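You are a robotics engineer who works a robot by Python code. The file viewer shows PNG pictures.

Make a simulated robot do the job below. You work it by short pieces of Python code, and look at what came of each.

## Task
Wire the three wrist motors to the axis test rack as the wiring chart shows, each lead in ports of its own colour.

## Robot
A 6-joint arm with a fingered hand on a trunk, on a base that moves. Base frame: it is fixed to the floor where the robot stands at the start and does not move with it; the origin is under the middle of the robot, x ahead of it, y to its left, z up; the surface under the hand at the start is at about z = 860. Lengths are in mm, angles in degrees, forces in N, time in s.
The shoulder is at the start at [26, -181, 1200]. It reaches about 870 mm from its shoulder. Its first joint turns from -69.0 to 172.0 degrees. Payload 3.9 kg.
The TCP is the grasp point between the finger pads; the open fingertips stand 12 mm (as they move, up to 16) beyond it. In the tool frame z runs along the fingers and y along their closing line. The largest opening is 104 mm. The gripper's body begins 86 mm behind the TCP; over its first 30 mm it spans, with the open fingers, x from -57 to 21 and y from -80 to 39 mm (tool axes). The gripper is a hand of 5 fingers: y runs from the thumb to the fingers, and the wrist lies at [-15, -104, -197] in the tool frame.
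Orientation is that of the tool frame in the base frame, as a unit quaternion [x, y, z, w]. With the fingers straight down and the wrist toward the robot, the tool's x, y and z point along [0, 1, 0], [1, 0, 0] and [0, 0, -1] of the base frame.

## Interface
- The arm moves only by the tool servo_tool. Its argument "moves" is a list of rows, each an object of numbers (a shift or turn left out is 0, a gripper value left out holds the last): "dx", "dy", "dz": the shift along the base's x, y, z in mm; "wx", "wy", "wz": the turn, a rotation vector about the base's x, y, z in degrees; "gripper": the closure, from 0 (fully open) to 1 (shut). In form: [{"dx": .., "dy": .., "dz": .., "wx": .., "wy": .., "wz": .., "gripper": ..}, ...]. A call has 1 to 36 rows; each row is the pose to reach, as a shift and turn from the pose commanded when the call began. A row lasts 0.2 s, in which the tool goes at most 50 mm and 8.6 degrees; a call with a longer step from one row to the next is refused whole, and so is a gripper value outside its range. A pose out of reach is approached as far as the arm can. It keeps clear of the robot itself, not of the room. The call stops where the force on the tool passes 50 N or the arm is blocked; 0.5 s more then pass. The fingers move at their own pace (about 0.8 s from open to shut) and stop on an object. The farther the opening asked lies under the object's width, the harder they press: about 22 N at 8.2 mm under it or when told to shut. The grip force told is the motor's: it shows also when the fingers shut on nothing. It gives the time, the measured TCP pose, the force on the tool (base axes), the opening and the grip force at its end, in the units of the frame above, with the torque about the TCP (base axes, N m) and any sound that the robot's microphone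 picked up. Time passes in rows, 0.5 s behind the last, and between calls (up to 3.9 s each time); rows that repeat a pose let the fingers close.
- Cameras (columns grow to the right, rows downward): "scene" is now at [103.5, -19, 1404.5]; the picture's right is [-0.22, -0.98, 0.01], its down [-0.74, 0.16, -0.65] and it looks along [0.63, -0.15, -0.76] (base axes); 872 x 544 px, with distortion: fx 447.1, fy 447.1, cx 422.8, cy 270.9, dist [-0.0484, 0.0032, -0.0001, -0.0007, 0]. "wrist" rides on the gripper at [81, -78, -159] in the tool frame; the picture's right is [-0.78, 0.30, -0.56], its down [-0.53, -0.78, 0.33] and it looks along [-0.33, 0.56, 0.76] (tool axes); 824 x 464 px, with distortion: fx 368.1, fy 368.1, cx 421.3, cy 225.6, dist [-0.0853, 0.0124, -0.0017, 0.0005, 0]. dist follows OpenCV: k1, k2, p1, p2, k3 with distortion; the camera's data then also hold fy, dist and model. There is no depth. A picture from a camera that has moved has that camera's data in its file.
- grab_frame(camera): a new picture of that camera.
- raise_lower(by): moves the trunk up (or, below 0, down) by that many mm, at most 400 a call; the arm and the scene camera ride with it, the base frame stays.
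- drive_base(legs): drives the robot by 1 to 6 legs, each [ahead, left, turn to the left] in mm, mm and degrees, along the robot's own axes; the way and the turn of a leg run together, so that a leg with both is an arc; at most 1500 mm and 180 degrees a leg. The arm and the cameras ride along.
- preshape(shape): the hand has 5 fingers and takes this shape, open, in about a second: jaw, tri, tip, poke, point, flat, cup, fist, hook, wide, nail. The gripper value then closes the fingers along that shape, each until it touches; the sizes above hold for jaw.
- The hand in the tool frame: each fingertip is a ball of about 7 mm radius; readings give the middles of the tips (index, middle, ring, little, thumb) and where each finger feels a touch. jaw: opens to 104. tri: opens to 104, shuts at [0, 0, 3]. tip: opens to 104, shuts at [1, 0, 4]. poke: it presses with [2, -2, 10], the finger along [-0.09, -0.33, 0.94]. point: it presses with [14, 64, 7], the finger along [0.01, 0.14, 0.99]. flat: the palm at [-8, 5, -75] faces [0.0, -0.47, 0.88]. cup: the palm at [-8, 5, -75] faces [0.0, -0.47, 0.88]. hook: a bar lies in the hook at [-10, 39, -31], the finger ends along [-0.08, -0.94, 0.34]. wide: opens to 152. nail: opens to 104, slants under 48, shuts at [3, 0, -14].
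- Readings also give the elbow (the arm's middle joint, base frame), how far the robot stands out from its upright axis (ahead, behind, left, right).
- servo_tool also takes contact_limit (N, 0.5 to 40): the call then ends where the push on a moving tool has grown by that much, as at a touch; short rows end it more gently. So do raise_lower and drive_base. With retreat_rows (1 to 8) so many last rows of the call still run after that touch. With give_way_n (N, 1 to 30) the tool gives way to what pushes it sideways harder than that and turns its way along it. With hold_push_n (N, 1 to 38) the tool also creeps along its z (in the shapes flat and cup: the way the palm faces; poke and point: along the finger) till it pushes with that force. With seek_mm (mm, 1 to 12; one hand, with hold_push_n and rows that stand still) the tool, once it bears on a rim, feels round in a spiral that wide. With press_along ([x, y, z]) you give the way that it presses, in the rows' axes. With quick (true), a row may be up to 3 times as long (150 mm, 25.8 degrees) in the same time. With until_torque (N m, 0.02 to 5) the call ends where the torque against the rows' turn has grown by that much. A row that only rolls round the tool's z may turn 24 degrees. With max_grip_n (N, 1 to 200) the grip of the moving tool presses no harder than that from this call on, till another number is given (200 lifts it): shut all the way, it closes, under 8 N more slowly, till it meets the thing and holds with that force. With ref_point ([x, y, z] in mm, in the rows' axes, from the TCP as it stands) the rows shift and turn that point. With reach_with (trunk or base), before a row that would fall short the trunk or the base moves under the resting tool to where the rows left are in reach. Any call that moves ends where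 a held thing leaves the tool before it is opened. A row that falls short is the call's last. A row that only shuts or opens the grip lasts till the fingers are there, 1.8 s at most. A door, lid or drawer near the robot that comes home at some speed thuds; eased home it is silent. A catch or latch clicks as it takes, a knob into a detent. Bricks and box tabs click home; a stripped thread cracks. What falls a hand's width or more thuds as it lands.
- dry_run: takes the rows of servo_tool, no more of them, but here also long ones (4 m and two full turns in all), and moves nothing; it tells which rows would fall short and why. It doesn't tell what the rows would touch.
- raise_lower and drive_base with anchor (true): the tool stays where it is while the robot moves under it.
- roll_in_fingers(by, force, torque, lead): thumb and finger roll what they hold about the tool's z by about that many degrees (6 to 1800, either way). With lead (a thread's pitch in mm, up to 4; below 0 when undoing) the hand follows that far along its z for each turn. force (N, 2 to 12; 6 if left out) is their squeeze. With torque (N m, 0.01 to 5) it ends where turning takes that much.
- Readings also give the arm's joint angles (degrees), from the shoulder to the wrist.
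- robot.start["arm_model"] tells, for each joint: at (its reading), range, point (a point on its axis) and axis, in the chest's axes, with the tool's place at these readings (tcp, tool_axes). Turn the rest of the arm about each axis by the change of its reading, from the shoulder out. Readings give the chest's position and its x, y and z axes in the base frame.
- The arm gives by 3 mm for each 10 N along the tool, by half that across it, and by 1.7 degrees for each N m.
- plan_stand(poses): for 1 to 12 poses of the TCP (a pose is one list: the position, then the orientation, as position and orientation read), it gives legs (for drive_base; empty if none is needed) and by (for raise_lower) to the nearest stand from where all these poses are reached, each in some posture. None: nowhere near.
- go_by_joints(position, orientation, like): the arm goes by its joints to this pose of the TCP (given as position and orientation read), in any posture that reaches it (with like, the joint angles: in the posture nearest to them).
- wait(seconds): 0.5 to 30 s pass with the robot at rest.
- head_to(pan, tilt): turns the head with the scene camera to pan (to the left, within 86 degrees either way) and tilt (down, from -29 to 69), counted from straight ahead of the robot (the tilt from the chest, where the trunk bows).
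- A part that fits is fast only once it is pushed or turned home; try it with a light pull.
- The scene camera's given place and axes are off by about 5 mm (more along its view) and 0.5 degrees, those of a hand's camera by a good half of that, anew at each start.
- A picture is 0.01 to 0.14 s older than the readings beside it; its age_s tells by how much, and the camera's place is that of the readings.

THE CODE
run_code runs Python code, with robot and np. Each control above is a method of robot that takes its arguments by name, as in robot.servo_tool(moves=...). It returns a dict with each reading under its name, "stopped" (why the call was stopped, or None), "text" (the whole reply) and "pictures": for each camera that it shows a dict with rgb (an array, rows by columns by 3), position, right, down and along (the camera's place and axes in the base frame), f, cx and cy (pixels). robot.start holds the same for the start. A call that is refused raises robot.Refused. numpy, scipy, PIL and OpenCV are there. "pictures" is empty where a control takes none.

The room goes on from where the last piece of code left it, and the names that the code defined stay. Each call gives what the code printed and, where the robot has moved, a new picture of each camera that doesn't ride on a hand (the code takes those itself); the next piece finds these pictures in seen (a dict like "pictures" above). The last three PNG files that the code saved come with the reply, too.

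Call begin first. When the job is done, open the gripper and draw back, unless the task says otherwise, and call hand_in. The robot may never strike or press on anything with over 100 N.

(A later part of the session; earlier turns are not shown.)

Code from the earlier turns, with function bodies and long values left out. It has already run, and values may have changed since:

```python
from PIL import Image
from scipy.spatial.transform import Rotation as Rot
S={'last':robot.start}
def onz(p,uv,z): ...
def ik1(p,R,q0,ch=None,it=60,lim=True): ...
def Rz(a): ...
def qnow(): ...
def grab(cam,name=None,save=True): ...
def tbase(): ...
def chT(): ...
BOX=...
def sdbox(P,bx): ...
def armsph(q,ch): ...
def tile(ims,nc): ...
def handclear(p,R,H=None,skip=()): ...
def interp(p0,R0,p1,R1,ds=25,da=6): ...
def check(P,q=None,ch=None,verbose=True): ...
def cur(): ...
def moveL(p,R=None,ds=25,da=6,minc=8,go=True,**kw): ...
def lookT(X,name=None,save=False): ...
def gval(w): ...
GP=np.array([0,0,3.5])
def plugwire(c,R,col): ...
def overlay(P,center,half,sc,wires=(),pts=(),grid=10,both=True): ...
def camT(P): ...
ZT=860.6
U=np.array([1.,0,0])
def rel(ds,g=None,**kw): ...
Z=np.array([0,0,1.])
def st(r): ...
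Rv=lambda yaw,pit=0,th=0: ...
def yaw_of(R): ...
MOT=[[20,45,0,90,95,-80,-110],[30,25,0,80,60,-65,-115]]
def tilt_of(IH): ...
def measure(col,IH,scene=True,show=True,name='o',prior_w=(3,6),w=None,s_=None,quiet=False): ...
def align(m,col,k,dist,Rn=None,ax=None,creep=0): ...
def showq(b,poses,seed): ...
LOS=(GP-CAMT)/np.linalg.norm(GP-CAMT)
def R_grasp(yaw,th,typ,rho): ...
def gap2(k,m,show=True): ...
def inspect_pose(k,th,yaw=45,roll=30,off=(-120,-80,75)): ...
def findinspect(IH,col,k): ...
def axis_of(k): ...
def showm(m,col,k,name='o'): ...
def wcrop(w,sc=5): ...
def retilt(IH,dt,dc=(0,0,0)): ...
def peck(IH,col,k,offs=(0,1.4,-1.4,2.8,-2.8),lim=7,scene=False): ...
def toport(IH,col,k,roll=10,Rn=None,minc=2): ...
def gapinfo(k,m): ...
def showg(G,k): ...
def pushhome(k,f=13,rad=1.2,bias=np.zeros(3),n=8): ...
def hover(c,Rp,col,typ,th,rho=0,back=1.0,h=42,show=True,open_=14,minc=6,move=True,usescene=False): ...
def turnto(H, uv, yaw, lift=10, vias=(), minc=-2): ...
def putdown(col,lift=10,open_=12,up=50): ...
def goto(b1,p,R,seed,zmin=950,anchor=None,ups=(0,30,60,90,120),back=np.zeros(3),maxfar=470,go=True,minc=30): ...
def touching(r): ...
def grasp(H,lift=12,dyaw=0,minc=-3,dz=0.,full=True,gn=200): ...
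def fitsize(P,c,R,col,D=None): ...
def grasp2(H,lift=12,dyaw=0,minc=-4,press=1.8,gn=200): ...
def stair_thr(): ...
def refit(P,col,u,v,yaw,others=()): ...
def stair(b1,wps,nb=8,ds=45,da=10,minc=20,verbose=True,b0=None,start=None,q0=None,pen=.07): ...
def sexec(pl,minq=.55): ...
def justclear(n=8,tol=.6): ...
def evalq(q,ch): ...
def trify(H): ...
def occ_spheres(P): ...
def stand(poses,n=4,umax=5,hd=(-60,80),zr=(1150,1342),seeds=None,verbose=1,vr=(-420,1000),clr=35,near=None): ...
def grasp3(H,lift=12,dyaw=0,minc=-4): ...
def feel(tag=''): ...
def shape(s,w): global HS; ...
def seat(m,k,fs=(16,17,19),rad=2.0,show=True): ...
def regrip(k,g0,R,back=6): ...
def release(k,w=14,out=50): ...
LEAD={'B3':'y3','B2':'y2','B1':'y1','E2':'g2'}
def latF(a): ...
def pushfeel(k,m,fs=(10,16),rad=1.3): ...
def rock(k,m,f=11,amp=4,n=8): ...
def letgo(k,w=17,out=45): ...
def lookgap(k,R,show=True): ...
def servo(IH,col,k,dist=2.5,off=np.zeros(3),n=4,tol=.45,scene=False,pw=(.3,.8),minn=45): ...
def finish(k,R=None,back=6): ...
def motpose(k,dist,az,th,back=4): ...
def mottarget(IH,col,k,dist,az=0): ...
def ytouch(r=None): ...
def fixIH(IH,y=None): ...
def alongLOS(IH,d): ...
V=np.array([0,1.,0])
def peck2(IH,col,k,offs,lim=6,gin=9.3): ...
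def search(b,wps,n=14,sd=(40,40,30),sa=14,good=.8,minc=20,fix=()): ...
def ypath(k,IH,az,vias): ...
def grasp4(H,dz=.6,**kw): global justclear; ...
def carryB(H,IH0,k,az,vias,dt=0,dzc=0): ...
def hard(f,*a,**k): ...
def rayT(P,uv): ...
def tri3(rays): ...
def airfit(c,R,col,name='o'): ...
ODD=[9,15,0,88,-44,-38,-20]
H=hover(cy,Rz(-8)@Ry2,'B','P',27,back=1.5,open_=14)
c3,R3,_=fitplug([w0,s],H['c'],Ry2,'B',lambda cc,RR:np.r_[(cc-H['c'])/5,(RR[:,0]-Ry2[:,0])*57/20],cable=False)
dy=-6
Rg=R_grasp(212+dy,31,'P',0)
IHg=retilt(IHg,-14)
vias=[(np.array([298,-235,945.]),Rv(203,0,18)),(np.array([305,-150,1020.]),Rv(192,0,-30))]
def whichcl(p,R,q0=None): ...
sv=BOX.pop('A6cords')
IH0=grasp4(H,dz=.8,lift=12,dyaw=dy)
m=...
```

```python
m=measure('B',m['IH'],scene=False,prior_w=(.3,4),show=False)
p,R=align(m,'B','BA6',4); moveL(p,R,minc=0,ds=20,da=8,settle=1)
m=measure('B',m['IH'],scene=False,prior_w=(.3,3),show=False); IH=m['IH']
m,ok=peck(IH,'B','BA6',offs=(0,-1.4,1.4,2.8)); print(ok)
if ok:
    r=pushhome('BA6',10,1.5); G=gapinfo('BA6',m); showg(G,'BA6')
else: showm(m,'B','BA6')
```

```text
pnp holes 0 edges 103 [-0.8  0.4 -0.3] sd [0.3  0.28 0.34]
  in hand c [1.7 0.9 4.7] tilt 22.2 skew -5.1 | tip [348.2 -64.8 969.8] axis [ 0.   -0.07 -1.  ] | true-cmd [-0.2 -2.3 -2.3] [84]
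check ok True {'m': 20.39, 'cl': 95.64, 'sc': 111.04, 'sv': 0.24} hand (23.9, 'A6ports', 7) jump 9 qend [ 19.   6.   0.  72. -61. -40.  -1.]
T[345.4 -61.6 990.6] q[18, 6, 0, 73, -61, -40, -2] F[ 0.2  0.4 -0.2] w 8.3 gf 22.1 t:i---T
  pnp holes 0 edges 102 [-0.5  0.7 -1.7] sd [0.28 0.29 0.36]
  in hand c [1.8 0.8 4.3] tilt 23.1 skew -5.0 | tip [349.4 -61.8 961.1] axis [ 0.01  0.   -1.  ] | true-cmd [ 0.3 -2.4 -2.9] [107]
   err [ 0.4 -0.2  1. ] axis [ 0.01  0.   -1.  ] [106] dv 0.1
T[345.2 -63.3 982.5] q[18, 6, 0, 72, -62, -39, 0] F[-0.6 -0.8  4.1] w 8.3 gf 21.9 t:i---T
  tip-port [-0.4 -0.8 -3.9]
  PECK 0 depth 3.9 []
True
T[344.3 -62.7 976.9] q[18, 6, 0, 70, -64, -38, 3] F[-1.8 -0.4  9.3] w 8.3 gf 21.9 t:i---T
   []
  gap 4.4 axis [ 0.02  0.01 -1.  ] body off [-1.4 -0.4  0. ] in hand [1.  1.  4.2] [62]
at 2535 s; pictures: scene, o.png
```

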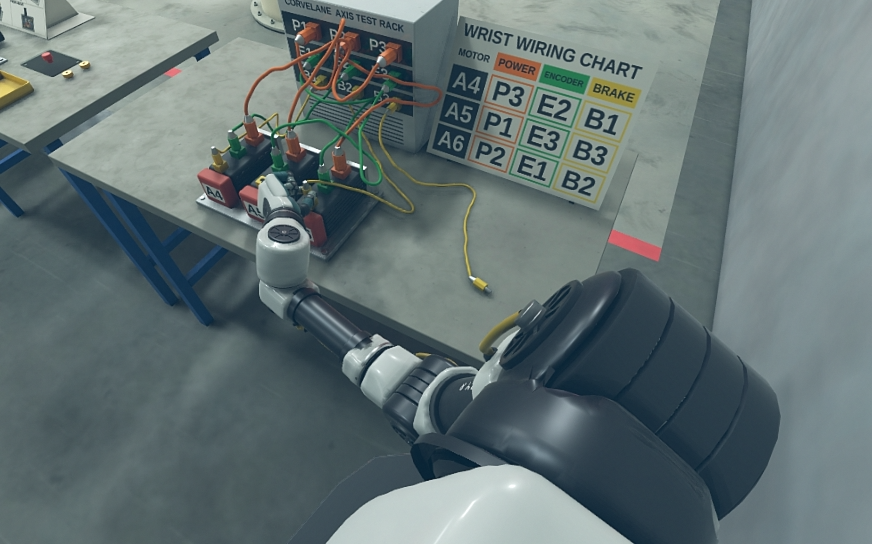

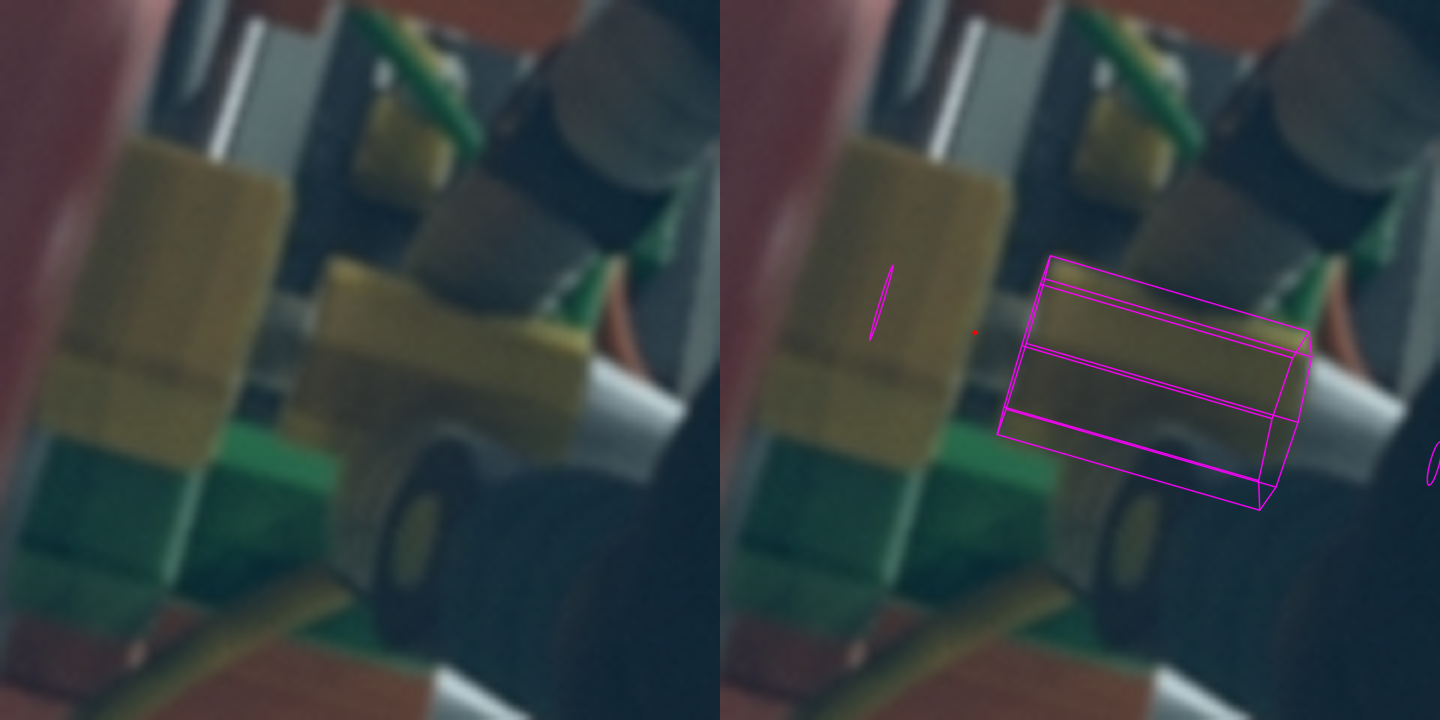

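```python
sn=pushfeel('BA6',m,fs=(16,)); G=gapinfo('BA6',m); showg(G,'BA6')
```

```text
T[343.8 -60.7 971.8] q[18, 6, 0, 69, -66, -38, 5] F[ 0.8 -0.8 15.9] w 7.8 gf 22.0 t:i---T
  heard: snap
   ['heard: snap']
  depth by hand 13.9 thumb [-0.7, -11.7, 2.8]
  gap -0.4 axis [ 0.02  0.   -1.  ] body off [-1.2 -0.1  0. ] in hand [-0.   1.4  4.6] [38]
at 2538 s; pictures: scene, o.png
```

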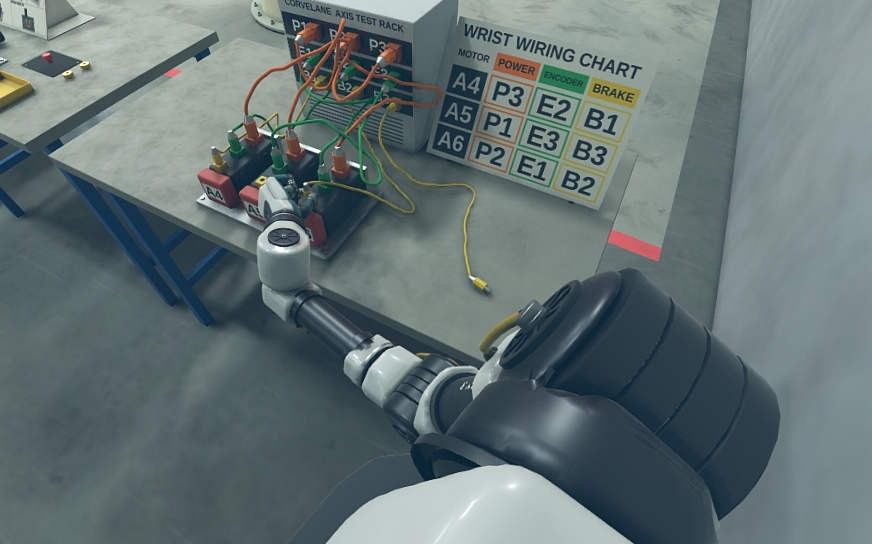

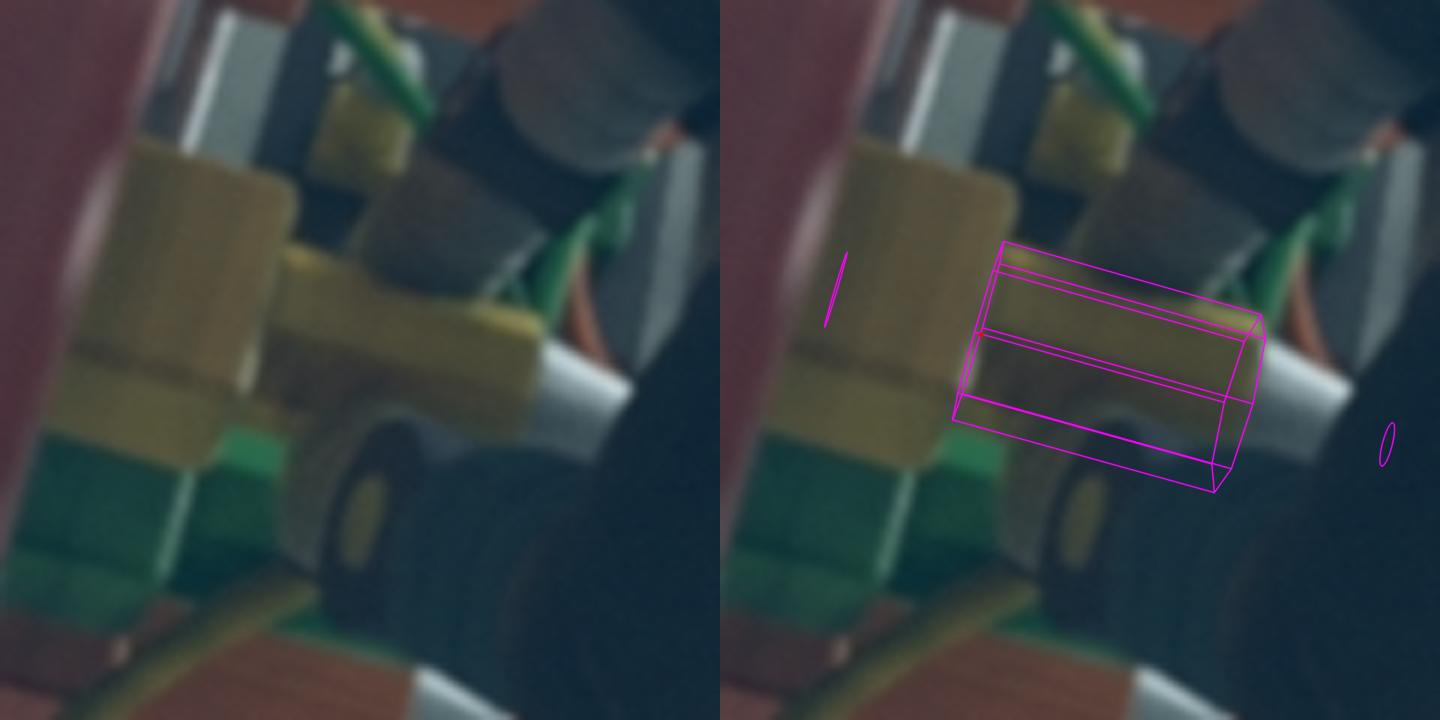

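```python
LEAD['BA6']='y2'; release('BA6')
rel([Z*10-U*10,Z*25-U*20-V*20,Z*40-U*20-V*50],contact_limit=6)
BOX['BA6cord']=([345,-215,890],[480,-60,1005])
s=lookT(np.array([400,-330,880.]),'s'); cy,Ry3=refit(s,'B',384,-411,250)
for uv,yaw in ((cy[:2],238),((340,-330),205),((310,-300),195)):
    Rg=R_grasp(yaw,22,'P',0); pg=np.r_[uv,873.]
    pm,Rm=motpose('BA5',20,0,22,back=1.5); pm2,_=motpose('BA5',-13,0,22,back=1.5)
    print(uv,yaw,handclear(pg,Rg,skip=('table',)),handclear(pm2,Rm,skip=('A5ports','A5body')))
    b,qs,cost=stand([(pg,Rg),(pg+Z*60,Rg),(pm,Rm),(pm2,Rm)],n=2,zr=1339,seeds=[[12,49,0,75,92,-84,-40],ODD],vr=(-700,1000),hd=(-60,100))
```

```text
T[344.4 -60.9 972.1] q[18, 6, 0, 69, -65, -38, 4] F[ 0.5 -0.7  9.5] w 7.9 gf 22.0 t:i---T
T[345.2 -60.4 973.1] q[18, 6, 0, 70, -65, -38, 3] F[-0.3  0.1  6.4] w 7.9 gf 22.3 t:i---T
T[344.8 -60.6 974. ] q[18, 6, 0, 70, -64, -38, 3] F[0.9 0.  0.4] w 27.1 gf 0.0 mF[ 0.5 -0.4  0.4]
T[ 297.4  -64.5 1017.5] q[17, -1, 0, 81, -62, -44, -9] F[-0.3  0.2 -0.5] w 26.9 gf 0.0
   []
T[ 278.2 -115.  1056.8] q[10, -5, 0, 99, -56, -50, -23] F[ 0.1  1.2 -0.7] w 26.9 gf 0.1
  fit B [ 382.8 -409.5  868.1] axis [-0.26 -0.96 -0.  ] yaw 254.8 n [43] mad 0.15 sd [0.35 0.25 0.4  0.66 1.54]
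[ 382.77 -409.52] 238 (108.9, 'BA6cord', 27) (34.9, 'EA5plug', 0)
  cost 38.6 base [-252. -406.   88. 1339.]
       [-12, 67, 0, 27, 109, -101, -121] m 14 cl 75 sc 391 sv 0.03 det -0.1
       [19, 68, 0, 2, 79, -112, -132] m 0 cl 81 sc 393 sv 0.07 det 0.3
       [5, 31, 0, 84, -35, -49, -3] m 52 cl 95 sc 196 sv 0.32 det -0.8
       [6, 29, 0, 78, -41, -44, 3] m 49 cl 83 sc 189 sv 0.29 det -0.8
(340, -330) 205 (50.2, 'BA6cord', 21) (34.9, 'EA5plug', 0)
  cost 3.1 base [-215. -457.   70. 1339.]
       [1, 57, 0, 69, 102, -82, -62] m 33 cl 88 sc 328 sv 0.20 det -0.7
       [-7, 69, 0, 79, 114, -77, -57] m 38 cl 105 sc 350 sv 0.17 det -0.6
       [32, 1, 0, 58, -58, -34, -12] m 20 cl 95 sc 157 sv 0.20 det -0.8
       [32, 2, 0, 51, -67, -31, -1] m 21 cl 83 sc 154 sv 0.17 det -0.7
(310, -300) 195 (27.4, 'BA6cord', 15) (34.9, 'EA5plug', 0)
  cost 3.1 base [-273. -327.   62. 1339.]
       [1, 59, 0, 64, 103, -82, -65] m 33 cl 81 sc 338 sv 0.18 det -0.7
       [-8, 71, 0, 74, 117, -77, -61] m 38 cl 90 sc 360 sv 0.16 det -0.5
       [20, 5, 0, 78, -36, -34, -34] m 20 cl 95 sc 117 sv 0.22 det -0.7
       [20, 5, 0, 71, -43, -28, -25] m 20 cl 83 sc 113 sv 0.17 det -0.6
at 2550 s; pictures: scene
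```

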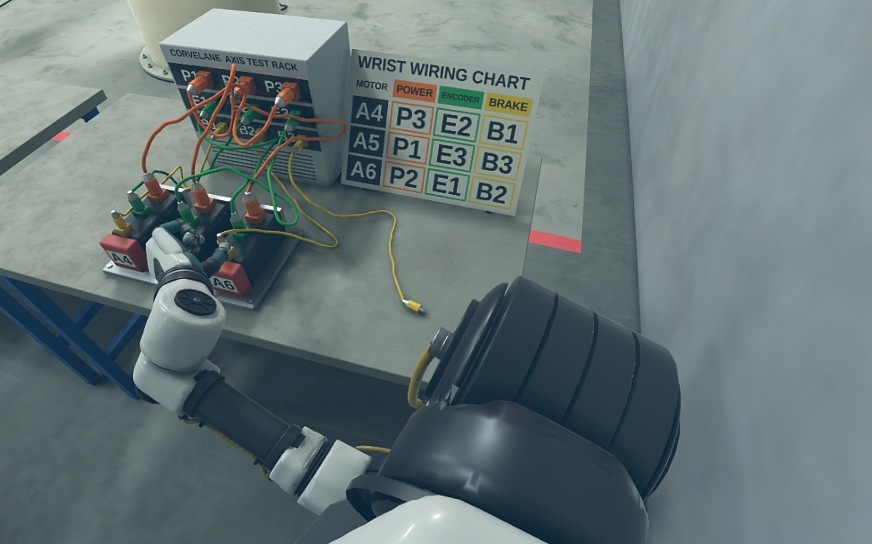

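```python
print(cur(), qnow(), tbase())
```

```text
(array([ 278.21, -114.88, 1056.9 ]), array([[-0.38, -0.  ,  0.93],
       [ 0.09,  1.  ,  0.04],
       [-0.92,  0.09, -0.37]])) [ 10.2  -4.6   0.   99.  -56.1 -50.  -22.5] [-167.04 -556.81   79.14 1338.9 ]
at 2550 s; pictures: none, as the robot has not moved
```

```python
print(BOX)
s=lookT(np.array([350,-250,880.]),'s'); Image.fromarray(s['rgb']).resize((1744,1088),Image.LANCZOS).save('s.png')
```

```text
{'table': ([244, -595, 820], [940, 700, 860]), 'rack': ([672, -117, 860], [900, 222, 1164]), 'rackports': ([652, -88, 975], [672, 145, 1120]), 'chart1': ([690, -567, 860], [900, -140, 950]), 'chart2': ([740, -567, 950], [900, -140, 1040]), 'chart3': ([790, -567, 1040], [900, -140, 1125]), 'wall': ([-2000, -1400, 0], [3000, -1150, 3000]), 'A4body': ([308, 130.4, 860], [480, 206.4, 940]), 'A4fl': ([478, 128.4, 860], [488, 208.4, 943.5]), 'A4ports': ([338, 153.4, 940], [468, 183.4, 958]), 'A4shaft': ([488, 162.4, 897], [514, 174.4, 910]), 'A5body': ([308, 15.399999999999999, 860], [480, 91.4, 940]), 'A5fl': ([478, 13.399999999999999, 860], [488, 93.4, 943.5]), 'A5ports': ([338, 38.4, 940], [468, 68.4, 958]), 'A5shaft': ([488, 47.4, 897], [514, 59.4, 910]), 'A6body': ([308, -99.6, 860], [480, -23.6, 940]), 'A6fl': ([478, -101.6, 860], [488, -21.6, 943.5]), 'A6ports': ([338, -76.6, 940], [468, -46.6, 958]), 'A6shaft': ([488, -67.6, 897], [514, -55.6, 910]), 'plate': ([294, -120, 860], [500, 227, 868]), 'B3plug': ([600, -82, 978], [653, -61, 998]), 'B2plug': ([np.float64(607.4277659515012), np.float64(19.920704168354888), np.float64(979.6091641917363)], [np.float64(652.7277659515012), np.float64(36.92070416835489), np.float64(996.6091641917363)]), 'table2': ([243, 787, 820], [930, 1800, 861]), 'table2stuff': ([330, 880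, 860], [930, 1800, 1100]), 'B1plug': ([np.float64(606.702188199431), np.float64(119.92070416835494), np.float64(979.6091641917363)], [np.float64(652.702188199431), np.float64(136.92070416835494), np.float64(996.6091641917363)]), 'E2plug': ([np.float64(600.7277659515012), np.float64(18.070704168354887), np.float64(1035.7591641917363)], [np.float64(652.7277659515012), np.float64(38.77070416835489), np.float64(1056.4591641917361)]), 'E1plug': ([np.float64(600.702188199431), np.float64(118.07070416835495), np.float64(1035.7591641917363)], [np.float64(652.702188199431), np.float64(138.77070416835494), np.float64(1056.4591641917361)]), 'E3plug': ([np.float64(600.7533437035714), np.float64(-81.9292958316451), np.float64(1035.7591641917363)], [np.float64(652.7533437035714), np.float64(-61.22929583164511), np.float64(1056.4591641917361)]), 'PA6plug': ([np.float64(440.2586114434057), np.float64(-74.36267148862011), np.float64(957.571388243621)], [np.float64(465.6586114434057), np.float64(-48.9626714886201), np.float64(1015.571388243621)]), 'EA6plug': ([np.float64(390.6086114434056), np.float64(-72.0259719196967), np.float64(957.571388243621)], [np.float64(411.30861144340565), np.float64(-51.325971919696705), np.float64(1009.571388243621)]), 'P2plug': ([np.float64(594.7277659515012), np.float64(15.720704168354889), np.float64(1091.4091641917362)], [np.float64(652.7277659515012), np.float64(41.12070416835489), np.float64(1116.8091641917363)]), 'PA4plug': ([np.float64(440.19978261364406), np.float64(155.63732851137985), np.float64(957.571388243621)], [np.float64(465.59978261364404), np.float64(181.03732851137983), np.float64(1015.571388243621)]), 'P3plug': ([np.float64(594.7533437035714), np.float64(-84.27929583164511), np.float64(1091.4091641917362)], [np.float64(652.7533437035714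), np.float64(-58.87929583164511), np.float64(1116.8091641917363)]), 'EA4plug': ([np.float64(390.549782613644), np.float64(157.97402808030336), np.float64(957.571388243621)], [np.float64(411.2497826136441), np.float64(178.67402808030334), np.float64(1009.571388243621)]), 'BA4plug': ([np.float64(340.39978261364405), np.float64(159.81072764922678), np.float64(957.571388243621)], [np.float64(357.39978261364405), np.float64(176.81072764922678), np.float64(1003.571388243621)]), 'PA5plug': ([np.float64(440.2291970285249), np.float64(40.63732851137986), np.float64(957.571388243621)], [np.float64(465.62919702852486), np.float64(66.03732851137987), np.float64(1015.571388243621)]), 'P1plug': ([np.float64(594.702188199431), np.float64(115.72070416835494), np.float64(1091.4091641917362)], [np.float64(652.702188199431), np.float64(141.12070416835493), np.float64(1116.8091641917363)]), 'Pcords': ([490, -110, 1000], [660, 140, 1190]), 'EA5plug': ([np.float64(390.5791970285248), np.float64(42.974028080303306), np.float64(957.571388243621)], [np.float64(411.27919702852483), np.float64(63.67402808030331), np.float64(1009.571388243621)]), 'PA4cord': ([441, 110, 1005], [520, 180, 1050]), 'EA6cord': ([395, -110, 995], [480, -50, 1060]), 'EA4cord': ([400, 165, 990], [480, 235, 1025]), 'BA4cord': ([345, 165, 980], [420, 235, 1010]), 'PA5cord': ([441, 35, 1005], [500, 75, 1070]), 'EA5cord': ([395, -60, 995], [470, 60, 1065]), 'A6cords': ([430, -195, 900], [640, -60, 1070]), 'BA6plug': ([np.float64(340.45861144340563), np.float64(-70.18927235077325), np.float64(957.571388243621)], [np.float64(357.45861144340563), np.float64(-53.18927235077325), np.float64(1003.571388243621)]), 'BA6cord': ([345, -215, 890], [480, -60, 1005])}
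at 2551 s; pictures: scene, s.png
```

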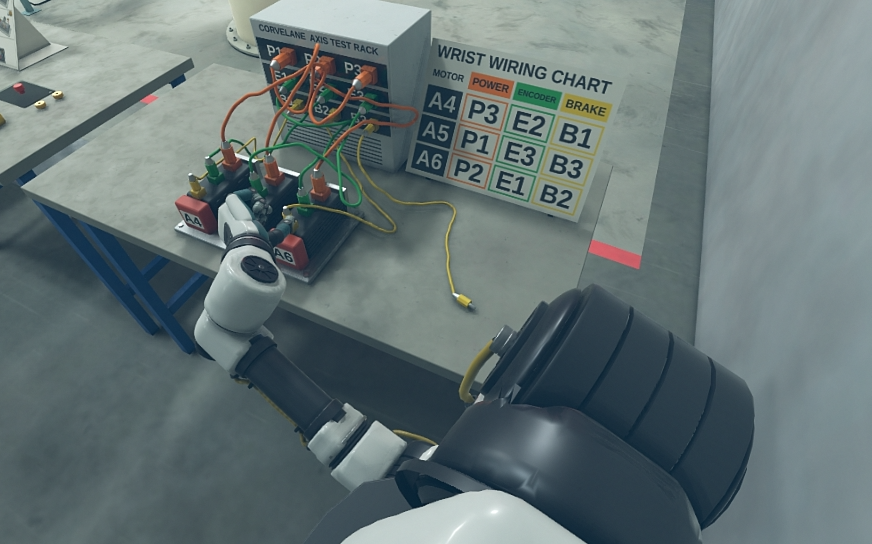

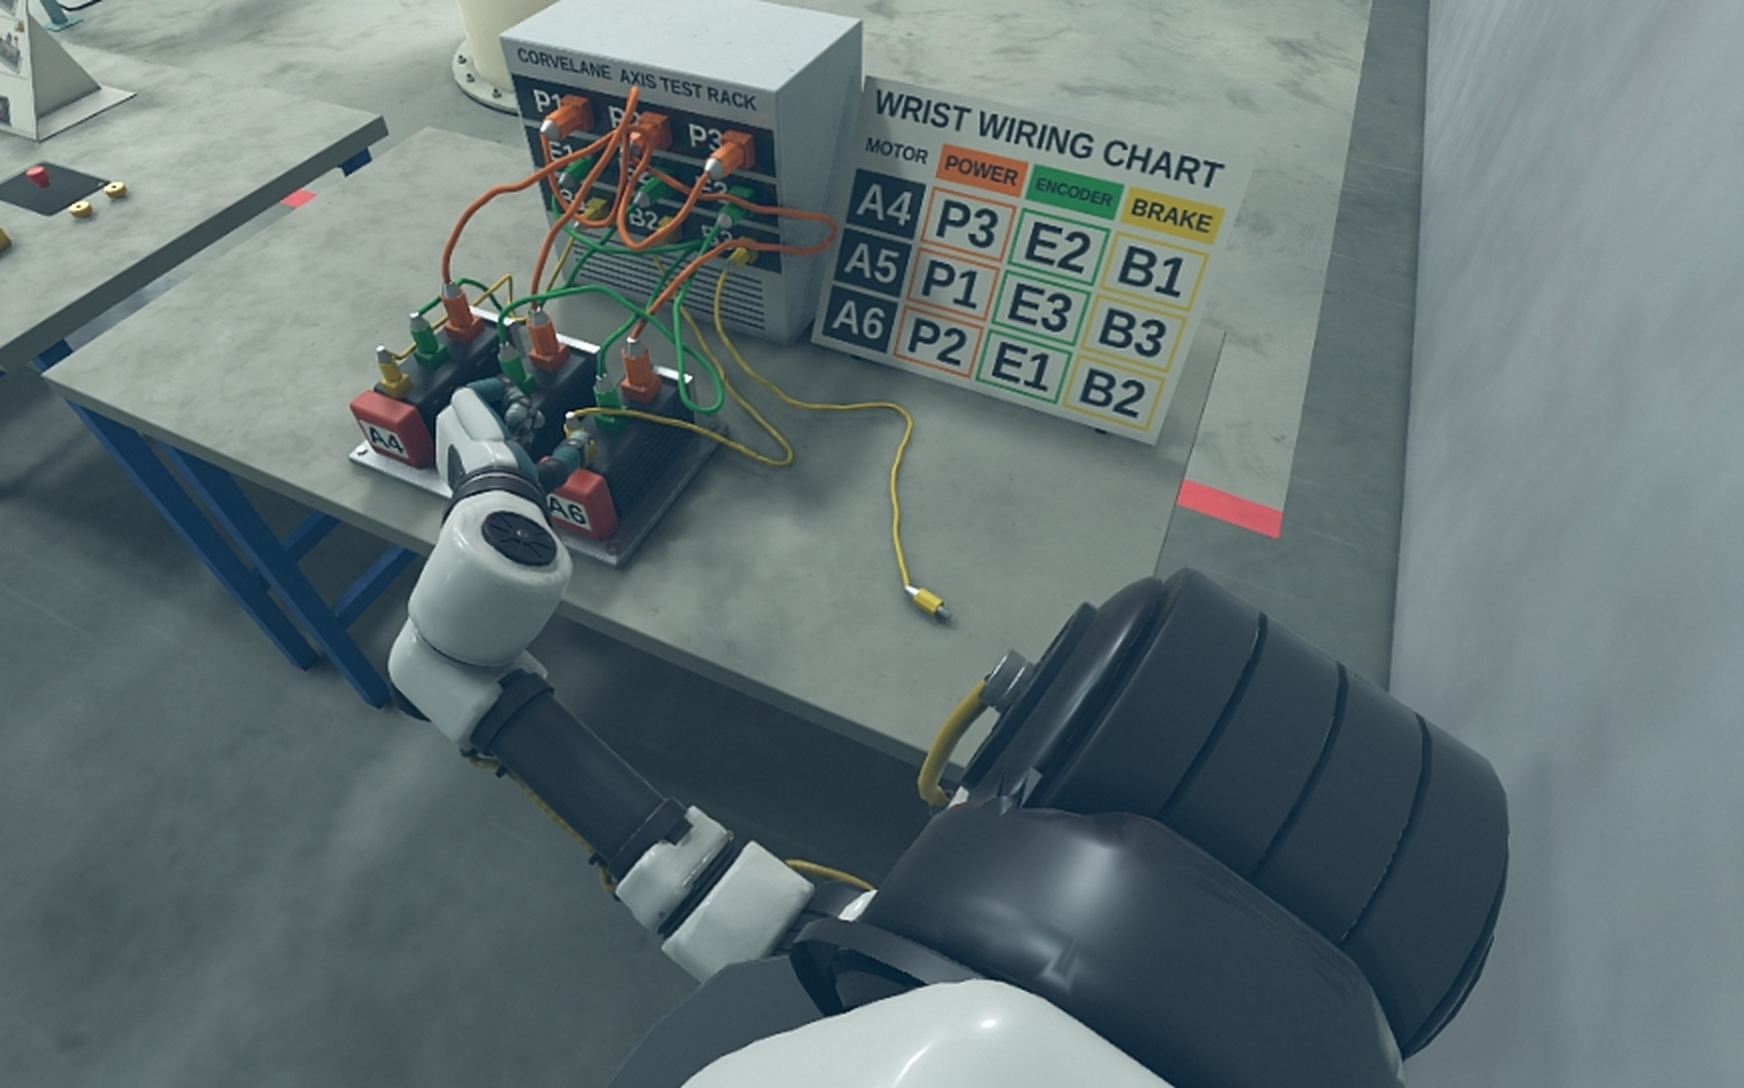

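```python
cy,Ry3=refit(s,'B',cy[0],cy[1],yaw_of(Ry3)); print(cy,yaw_of(Ry3))
def gpose(c,yaw,th,typ,h=0):
    R=R_grasp(yaw,th,typ,0); gp=np.r_[c[:2],ZT+7.5]; d=-R@LOS; d=d/d[2]*h if d[2]>.7 else Z*h
    return gp+d-R@GP,R
for th in (-15,0):
  for uv,yw in (((330,-310),200),((345,-335),200)):
    ps=[gpose(cy,255,th,'N',42),gpose(cy,255,th,'N'),gpose(np.array(uv),yw,th,'N'),gpose(np.array(uv),yw,th,'N',60)]
    print(th,uv,yw,[handclear(*p) for p in ps]); stand(ps,n=4,vr=(-620,400),hd=(-40,95))
```

```text
fit B [ 382.9 -409.3  868.1] axis [-0.24 -0.97  0.  ] yaw 256.2 n [41] mad 0.13 sd [0.34 0.24 0.4  0.66 1.4 ]
[ 382.9  -409.33  868.08] -103.79018618070158
-15 (330, -310) 200 [(42.6, 'table', 0), (0.6, 'table', 0), (0.6, 'table', 0), (36.7, 'BA6cord', 10)]
  cost 0.1 base [-262.  -44.   12. 1318.]
       [19, 36, 0, 79, 33, -60, 26] m 55 cl 135 sc 245 sv 0.34 det -0.9
       [24, 33, 0, 65, 34, -53, 18] m 56 cl 93 sc 248 sv 0.28 det -0.9
       [19, 8, 0, 78, -27, -78, 87] m 24 cl 55 sc 122 sv 0.43 det -1.4
       [22, 5, 0, 85, -30, -87, 82] m 21 cl 55 sc 127 sv 0.46 det -1.4
-15 (345, -335) 200 [(42.6, 'table', 0), (0.6, 'table', 0), (0.6, 'table', 0), (50.0, 'BA6cord', 10)]
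  cost 0.1 base [-208.    2.    4. 1299.]
       [20, 35, 0, 84, 36, -65, 20] m 50 cl 135 sc 237 sv 0.36 det -1.0
       [24, 32, 0, 71, 36, -58, 13] m 55 cl 93 sc 240 sv 0.31 det -1.0
       [18, 9, 0, 84, -23, -77, 78] m 25 cl 35 sc 122 sv 0.45 det -1.3
       [22, 5, 0, 91, -26, -87, 74] m 21 cl 54 sc 125 sv 0.46 det -1.3
0 (330, -310) 200 [(42.6, 'table', 0), (0.6, 'table', 0), (0.6, 'table', 0), (9.3, 'BA6cord', 11)]
  cost 0.5 base [-328. -178.   25. 1342.]
       [25, 24, 0, 70, 1, -65, 35] m 47 cl 100 sc 210 sv 0.37 det -1.2
       [28, 25, 0, 57, 2, -55, 34] m 48 cl 93 sc 222 sv 0.30 det -1.0
       [38, 6, 0, 43, -32, -84, 95] m 29 cl 18 sc 192 sv 0.24 det -1.3
       [45, 4, 0, 43, -34, -90, 93] m 25 cl 24 sc 216 sv 0.24 det -1.3
0 (345, -335) 200 [(42.6, 'table', 0), (0.6, 'table', 0), (0.6, 'table', 0), (11.6, 'A6cords', 41)]
  cost 1.8 base [-313. -320.   36. 1342.]
       [20, 21, 0, 79, -8, -74, 49] m 41 cl 108 sc 176 sv 0.41 det -1.2
       [20, 22, 0, 70, -6, -65, 50] m 45 cl 102 sc 185 sv 0.38 det -1.2
       [39, 6, 0, 42, -31, -90, 104] m 25 cl 20 sc 195 sv 0.23 det -1.3
       [48, 4, 0, 38, -33, -94, 103] m 21 cl 26 sc 225 sv 0.21 det -1.2
at 2551 s; pictures: none, as the robot has not moved
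```

```python
th=-15; uv=(325,-315); yw=200
ps=[gpose(cy,256,th,'N',42),gpose(cy,256,th,'N'),gpose(np.array(uv),yw,th,'N'),gpose(np.array(uv),yw,th,'N',60)]
bN,qs,c=stand(ps,n=4,vr=(-620,400),hd=(-40,95),zr=1339,near=(-250,-150,20))
ph,Rh=ps[0]
p0,R0=cur()
mid=Rot.from_matrix(Rh@R0.T).as_rotvec(); print(np.degrees(mid))
Rm_=Rot.from_rotvec(mid*.4).as_matrix()@R0
pl=search(bN,[(np.array([230,-200,1090.]),Rm_),(ph+Z*110,Rh)],n=8)
```

```text
cost 0.2 base [-292. -120.   20. 1339.]
       [15, 35, 0, 79, 28, -57, 35] m 58 cl 135 sc 233 sv 0.35 det -0.9
       [20, 33, 0, 66, 28, -49, 27] m 56 cl 93 sc 236 sv 0.29 det -0.9
       [19, 8, 0, 73, -30, -78, 96] m 24 cl 62 sc 120 sv 0.41 det -1.5
       [23, 5, 0, 80, -32, -87, 91] m 21 cl 61 sc 128 sv 0.44 det -1.5
[ 69.62  60.66 -79.67]
  search 8 tries 2 s [[370.0, -170.0, 1174.0], [367.0, -398.0, 1023.0]]
  stair quality 0.67 hand 76 [('a', 5), ('b', [-292.0, -120.0, 20.0]), ('a', 8)] qend [ 17.  44.   0.  93.  33. -71.  41.]
at 2551 s; pictures: none, as the robot has not moved
```

```python
pl2=search(bN,[(np.array([340,-190,1160.]),Rm_),(ph+Z*110,Rh)],n=10)
if pl2 and pl2['qual']>pl['qual'] and pl2['hc']>40: pl=pl2
sexec(pl); print(tbase(),qnow())
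H=hover(cy,Ry3,'B','N',-15,back=0)
```

```text
search 10 tries 4 s [[392.0, -145.0, 1163.0], [367.0, -398.0, 1023.0]]
  stair quality 0.66 hand 58 [('a', 3), ('b', [-292.0, -120.0, 20.0]), ('a', 11)] qend [ 17.  44.   0.  93.  33. -71.  41.]
T[ 370.8 -168.5 1176.1] q[39, 10, 0, 92, -46, -99, -4] F[ 0.1  0.3 -0.2] w 26.9 gf 0.0
T[ 365.3 -396.5 1024. ] q[14, 46, 0, 96, 34, -71, 44] F[-0.1 -0.2  0.3] w 26.9 gf 0.0
[-289.81 -127.95   21.04 1338.8 ] [ 13.9  46.1   0.   96.1  33.5 -70.7  44.5]
check ok True {'m': 46.53, 'cl': 135.0, 'sc': 231.67, 'sv': 0.31} hand (42.6, 'table', 0) jump 4 qend [ 13.  36.   0.  81.  27. -57.  37.]
T[ 367.1 -397.5  913.5] q[12, 36, 0, 83, 27, -57, 38] F[-0.4 -0.2 -0.4] w 26.9 gf 0.1 mF[ 0.2 -0.5  0. ]
  fit B [ 384.1 -409.3  868.1] axis [-0.25 -0.97  0.  ] yaw 255.5 n [112] mad 0.24 sd [0.05 0.07 0.03 0.53 0.36]
  cam-cmd [-1.1 -0.3  0.3] shift [1.2 0.  0. ]
at 2570 s; pictures: scene, o.png
```

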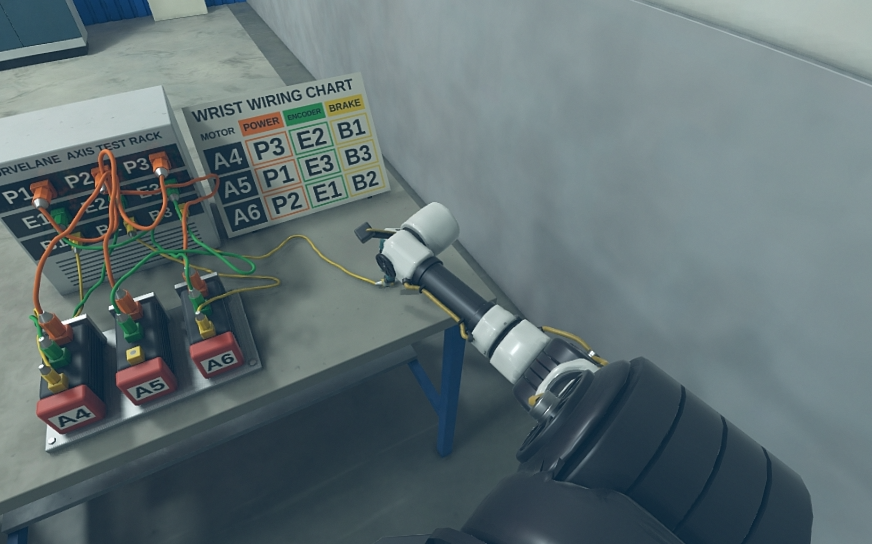

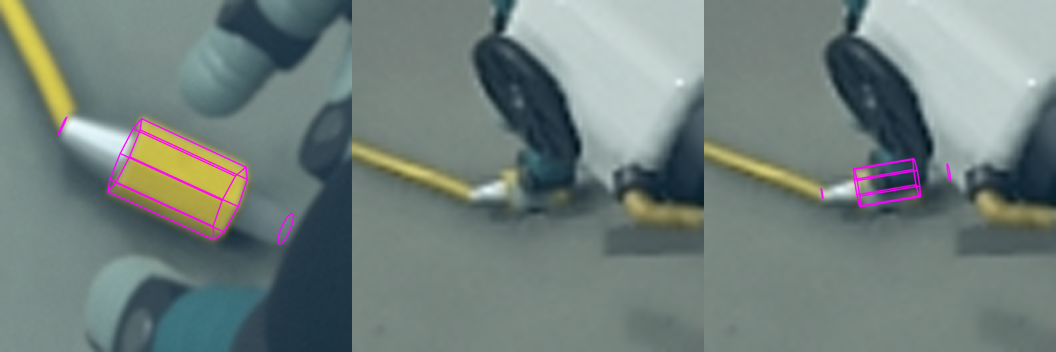

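```python
sc=camT(seen['scene']) if 'position' in seen['scene'] else None
try: print(onz(sc,(302,238),863), onz(sc,(245,260),863))
except Exception as e: print(e)
IH=grasp3(H,lift=6); print(H['held'],H['ok'])
assert H['held']
hard(turnto,H,(327,-318),198,lift=6,minc=0,vias=[((350,-365),228,6)])
w=grab('wrist','w',False); Image.fromarray(w['rgb']).save('w.png'); print(S['last']['touch'])
```

```text
[ 617.1  -286.43  863.  ] [ 603.59 -150.28  863.  ]
check ok True {'m': 56.14, 'cl': 100.82, 'sc': 234.32, 'sv': 0.31} hand (8.4, 'table', 0) jump 6 qend [ 18.  33.   0.  69.  27. -51.  31.]
T[ 382.9 -410.6  878.3] q[17, 34, 0, 71, 27, -51, 32] F[ 0.1 -0.2 -0.5] w 26.9 gf 0.1
T[ 383.2 -410.4  871.3] q[17, 33, 0, 70, 27, -50, 31] F[0.  0.4 2.5] w 26.9 gf 0.1 t:----T
    [None, None, None, None, [-5.0, -23.0, 12.1]]
  justclear: gave up at 872.1 871.86 True
T[ 382.5 -410.4  872. ] q[17, 33, 0, 70, 27, -50, 31] F[-0.1 -0.   0. ] w 8.1 gf 22.0 t:i---T mF[-0.1 -0.1  0.4]
T[ 382.8 -411.4  878.4] q[17, 34, 0, 71, 27, -51, 31] F[ 0.  -0.3 -0.8] w 8.1 gf 22.1 t:i---T mF[ 0.4  0.2 -0.8]
  IH [-0.  -0.3  3.6] touch widths [17.2 15.1 15.9 16.4] [[1.0, 7.3, 5.0], None, None, None, [0.1, -9.1, 2.9]]
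True True
check ok True {'m': 23.3, 'cl': 94.78, 'sc': 119.36, 'sv': 0.36} hand (7.6, 'table', 0) jump 12 qend [ 19.   8.   0.  74. -31. -81.  98.]
T[ 324.5 -316.6  878.7] q[19, 8, 0, 75, -31, -82, 98] F[-0.6 -0.1 -0.4] w 8.1 gf 22.2 t:i---T
[[0.7, 6.9, 4.5], None, None, None, [0.4, -9.7, 2.8]]
at 2587 s; pictures: scene, w.png
```

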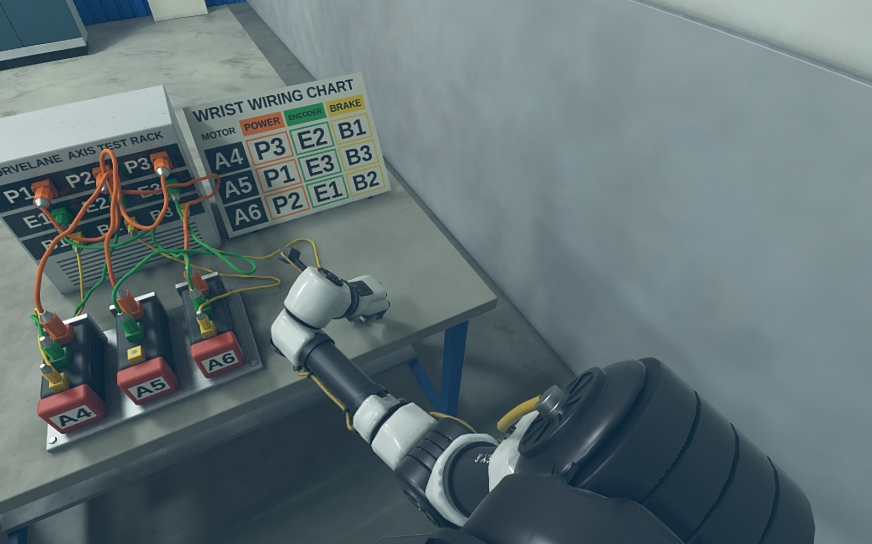

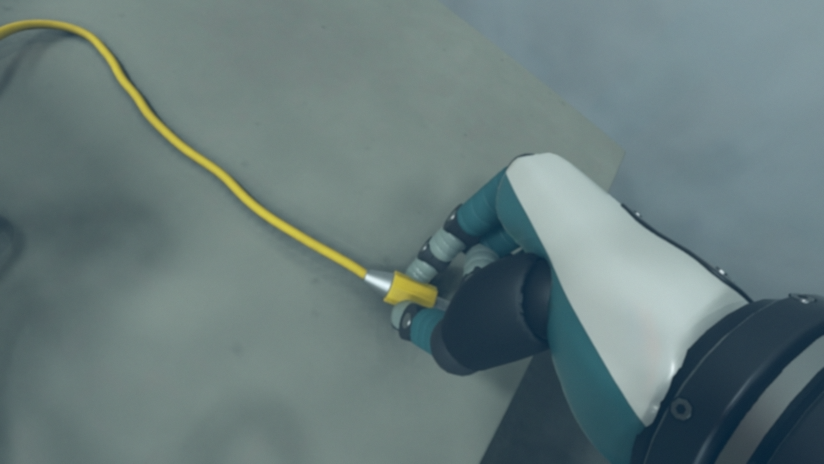

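```python
r=rel([-Z*z for z in np.linspace(1.5,5.6,5)],contact_limit=2.)
rel([Z*0]*2,g=gval(17)); rel([Z*0]*2,g=gval(27)); d=-cur()[1]@LOS; d=d/d[2]
rel([Z*4,Z*12,d*25,d*42,d*42])
w=grab('wrist','w',False); 
cy,Ry3=refit(w,'B',327,-318,198)
wT=camT(w); Image.fromarray(tile(overlay(wT,cy,70,4,plugwire(cy,Ry3,'B'),grid=0),2)).save('o.png')
yw=yaw_of(Ry3)%360; print(cy,yw)
for th in (22,28):
    ps=[gpose(cy,yw,th,'P',42),gpose(cy,yw,th,'P'),motpose('BA5',30,0,20),motpose('BA5',-13,0,20)]
    print(th,[handclear(*p) for p in ps]); stand(ps,n=4,vr=(-620,400),hd=(-40,95),zr=1339,seeds=MOT if False else None)
```

```text
T[ 324.  -317.8  872.7] q[19, 8, 0, 74, -31, -81, 98] F[-0.1 -0.3 -1.1] w 8.1 gf 22.0 t:i---T
T[ 324.  -317.7  872.5] q[19, 8, 0, 74, -31, -81, 98] F[-0.2  0.1  0. ] w 14.5 gf 0.1 mF[ 0.1  0.  -0.1]
T[ 324.  -317.9  872.5] q[19, 8, 0, 74, -31, -81, 98] F[ 0.3 -0.1  0.6] w 23.7 gf 0.1 mF[0.  0.4 0.2]
T[ 326.5 -296.5  914.8] q[21, 6, 0, 79, -33, -87, 94] F[-1.   0.5  0.3] w 23.7 gf 0.1
  fit B [ 328.3 -315.6  869.3] axis [-0.97 -0.23 -0.03] yaw 193.0 n [126] mad 0.15 sd [0.11 0.31 0.63 0.8  0.41]
[ 328.28 -315.61  869.28] 193.04625181517446
22 [(42.6, 'table', 0), (0.6, 'table', 0), (35.5, 'EA5plug', 0), (8.4, 'A5ports', 0)]
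  cost 3.3 base [-223. -458.   69. 1339.]
       [-14, 71, 0, 82, 117, -64, -52] m 47 cl 120 sc 349 sv 0.16 det -0.5
       [-3, 58, 0, 74, 103, -71, -52] m 44 cl 86 sc 323 sv 0.21 det -0.7
       [33, 1, 0, 56, -60, -33, -12] m 20 cl 101 sc 163 sv 0.19 det -0.8
       [33, 2, 0, 47, -73, -29, 4] m 22 cl 83 sc 160 sv 0.16 det -0.7
28 [(42.6, 'table', 0), (0.6, 'table', 0), (35.5, 'EA5plug', 0), (8.4, 'A5ports', 0)]
  cost 2.8 base [-207. -469.   72. 1339.]
       [-13, 70, 0, 78, 121, -68, -51] m 43 cl 115 sc 352 sv 0.17 det -0.5
       [-4, 58, 0, 72, 107, -73, -50] m 42 cl 78 sc 327 sv 0.20 det -0.7
       [32, 1, 0, 58, -61, -35, -11] m 20 cl 101 sc 160 sv 0.20 det -0.9
       [32, 2, 0, 49, -72, -31, 4] m 22 cl 83 sc 156 sv 0.17 det -0.8
at 2592 s; pictures: scene, o.png
```

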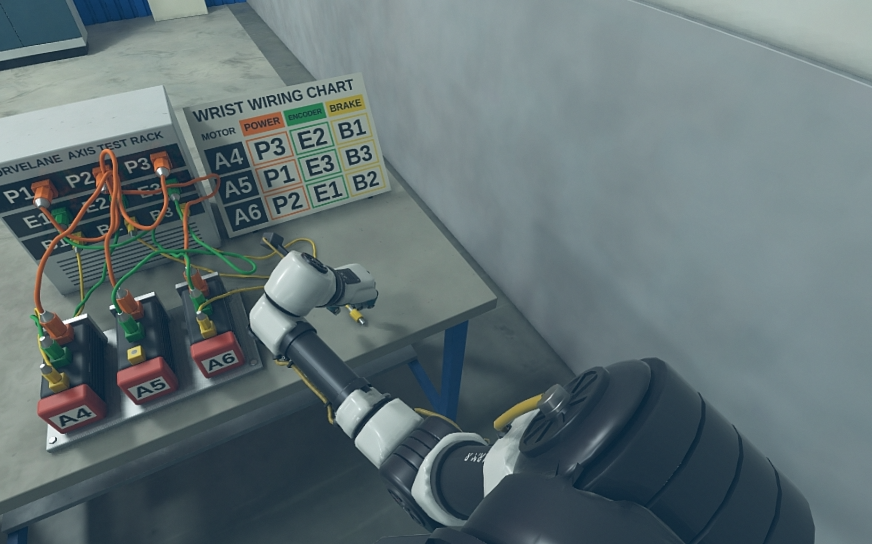

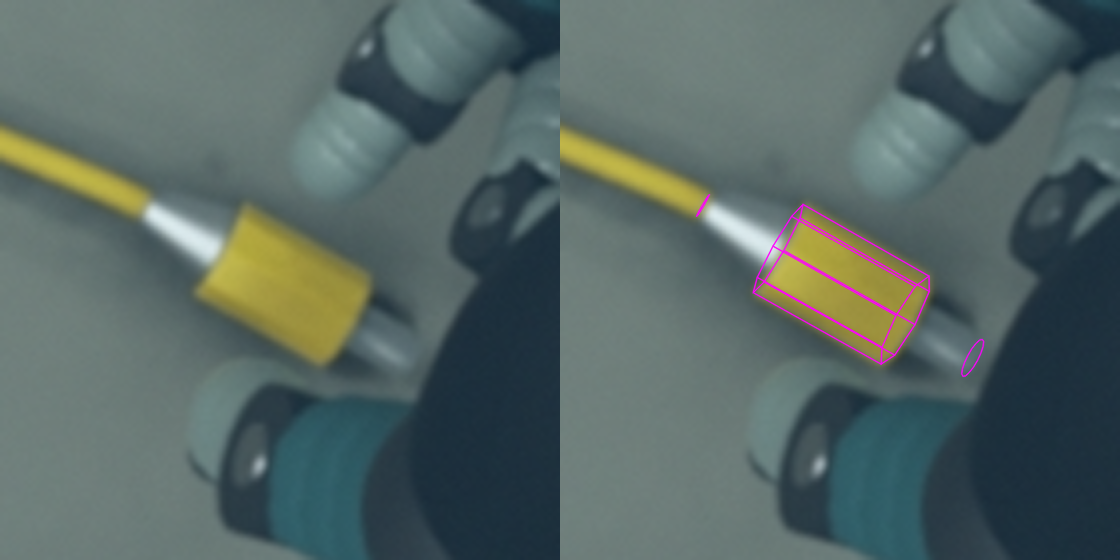

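```python
for th,az in ((22,0),(22,10),(22,20),(22,-10)):
    ps=[gpose(cy,yw,th,'P',42),gpose(cy,yw,th,'P'),motpose('BA5',30,az,20),motpose('BA5',-13,az,20)]
    print(th,az,[handclear(*p) for p in ps]); stand(ps,n=8,vr=(-620,400),hd=(-40,95),zr=(1200,1340))
```

```text
22 0 [(42.6, 'table', 0), (0.6, 'table', 0), (35.5, 'EA5plug', 0), (8.4, 'A5ports', 0)]
  cost 2.6 base [-285. -443.   63. 1235.]
       [13, 68, 0, 74, 108, -87, -46] m 28 cl 120 sc 357 sv 0.16 det -0.6
       [18, 59, 0, 69, 98, -89, -48] m 26 cl 86 sc 341 sv 0.18 det -0.7
       [44, 0, 0, 64, -39, -40, -39] m 23 cl 101 sc 212 sv 0.24 det -0.9
       [42, 0, 0, 58, -45, -34, -31] m 23 cl 83 sc 204 sv 0.20 det -0.8
22 10 [(42.6, 'table', 0), (0.6, 'table', 0), (32.8, 'EA5plug', 7), (8.4, 'A5ports', 0)]
  cost 1.9 base [-278. -426.   62. 1250.]
       [12, 66, 0, 75, 106, -87, -47] m 28 cl 120 sc 352 sv 0.17 det -0.6
       [17, 58, 0, 70, 97, -90, -50] m 25 cl 86 sc 335 sv 0.19 det -0.7
       [38, 1, 0, 74, -19, -39, -58] m 23 cl 86 sc 189 sv 0.28 det -0.9
       [36, 1, 0, 69, -23, -32, -54] m 22 cl 67 sc 181 sv 0.22 det -0.7
22 20 [(42.6, 'table', 0), (0.6, 'table', 0), (29.7, 'EA5plug', 7), (8.2, 'A5ports', 0)]
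  cost 1.1 base [-262. -451.   62. 1267.]
       [12, 62, 0, 78, 102, -86, -44] m 29 cl 120 sc 337 sv 0.19 det -0.7
       [18, 53, 0, 71, 93, -88, -48] m 27 cl 86 sc 319 sv 0.21 det -0.8
       [38, 2, 0, 75, -3, -36, -73] m 24 cl 71 sc 187 sv 0.30 det -0.9
       [36, 2, 0, 69, -3, -29, -73] m 23 cl 49 sc 180 sv 0.25 det -0.7
22 -10 [(42.6, 'table', 0), (0.6, 'table', 0), (32.4, 'EA5plug', 0), (8.4, 'A5ports', 0)]
  cost 2.7 base [-248. -416.   67. 1340.]
       [-10, 69, 0, 74, 116, -71, -57] m 44 cl 120 sc 356 sv 0.16 det -0.5
       [1, 58, 0, 67, 103, -76, -58] m 39 cl 86 sc 331 sv 0.19 det -0.7
       [34, 1, 0, 54, -67, -40, -4] m 20 cl 116 sc 165 sv 0.22 det -1.0
       [34, 2, 0, 45, -77, -36, 9] m 22 cl 88 sc 161 sv 0.19 det -0.9
at 2592 s; pictures: none, as the robot has not moved
```

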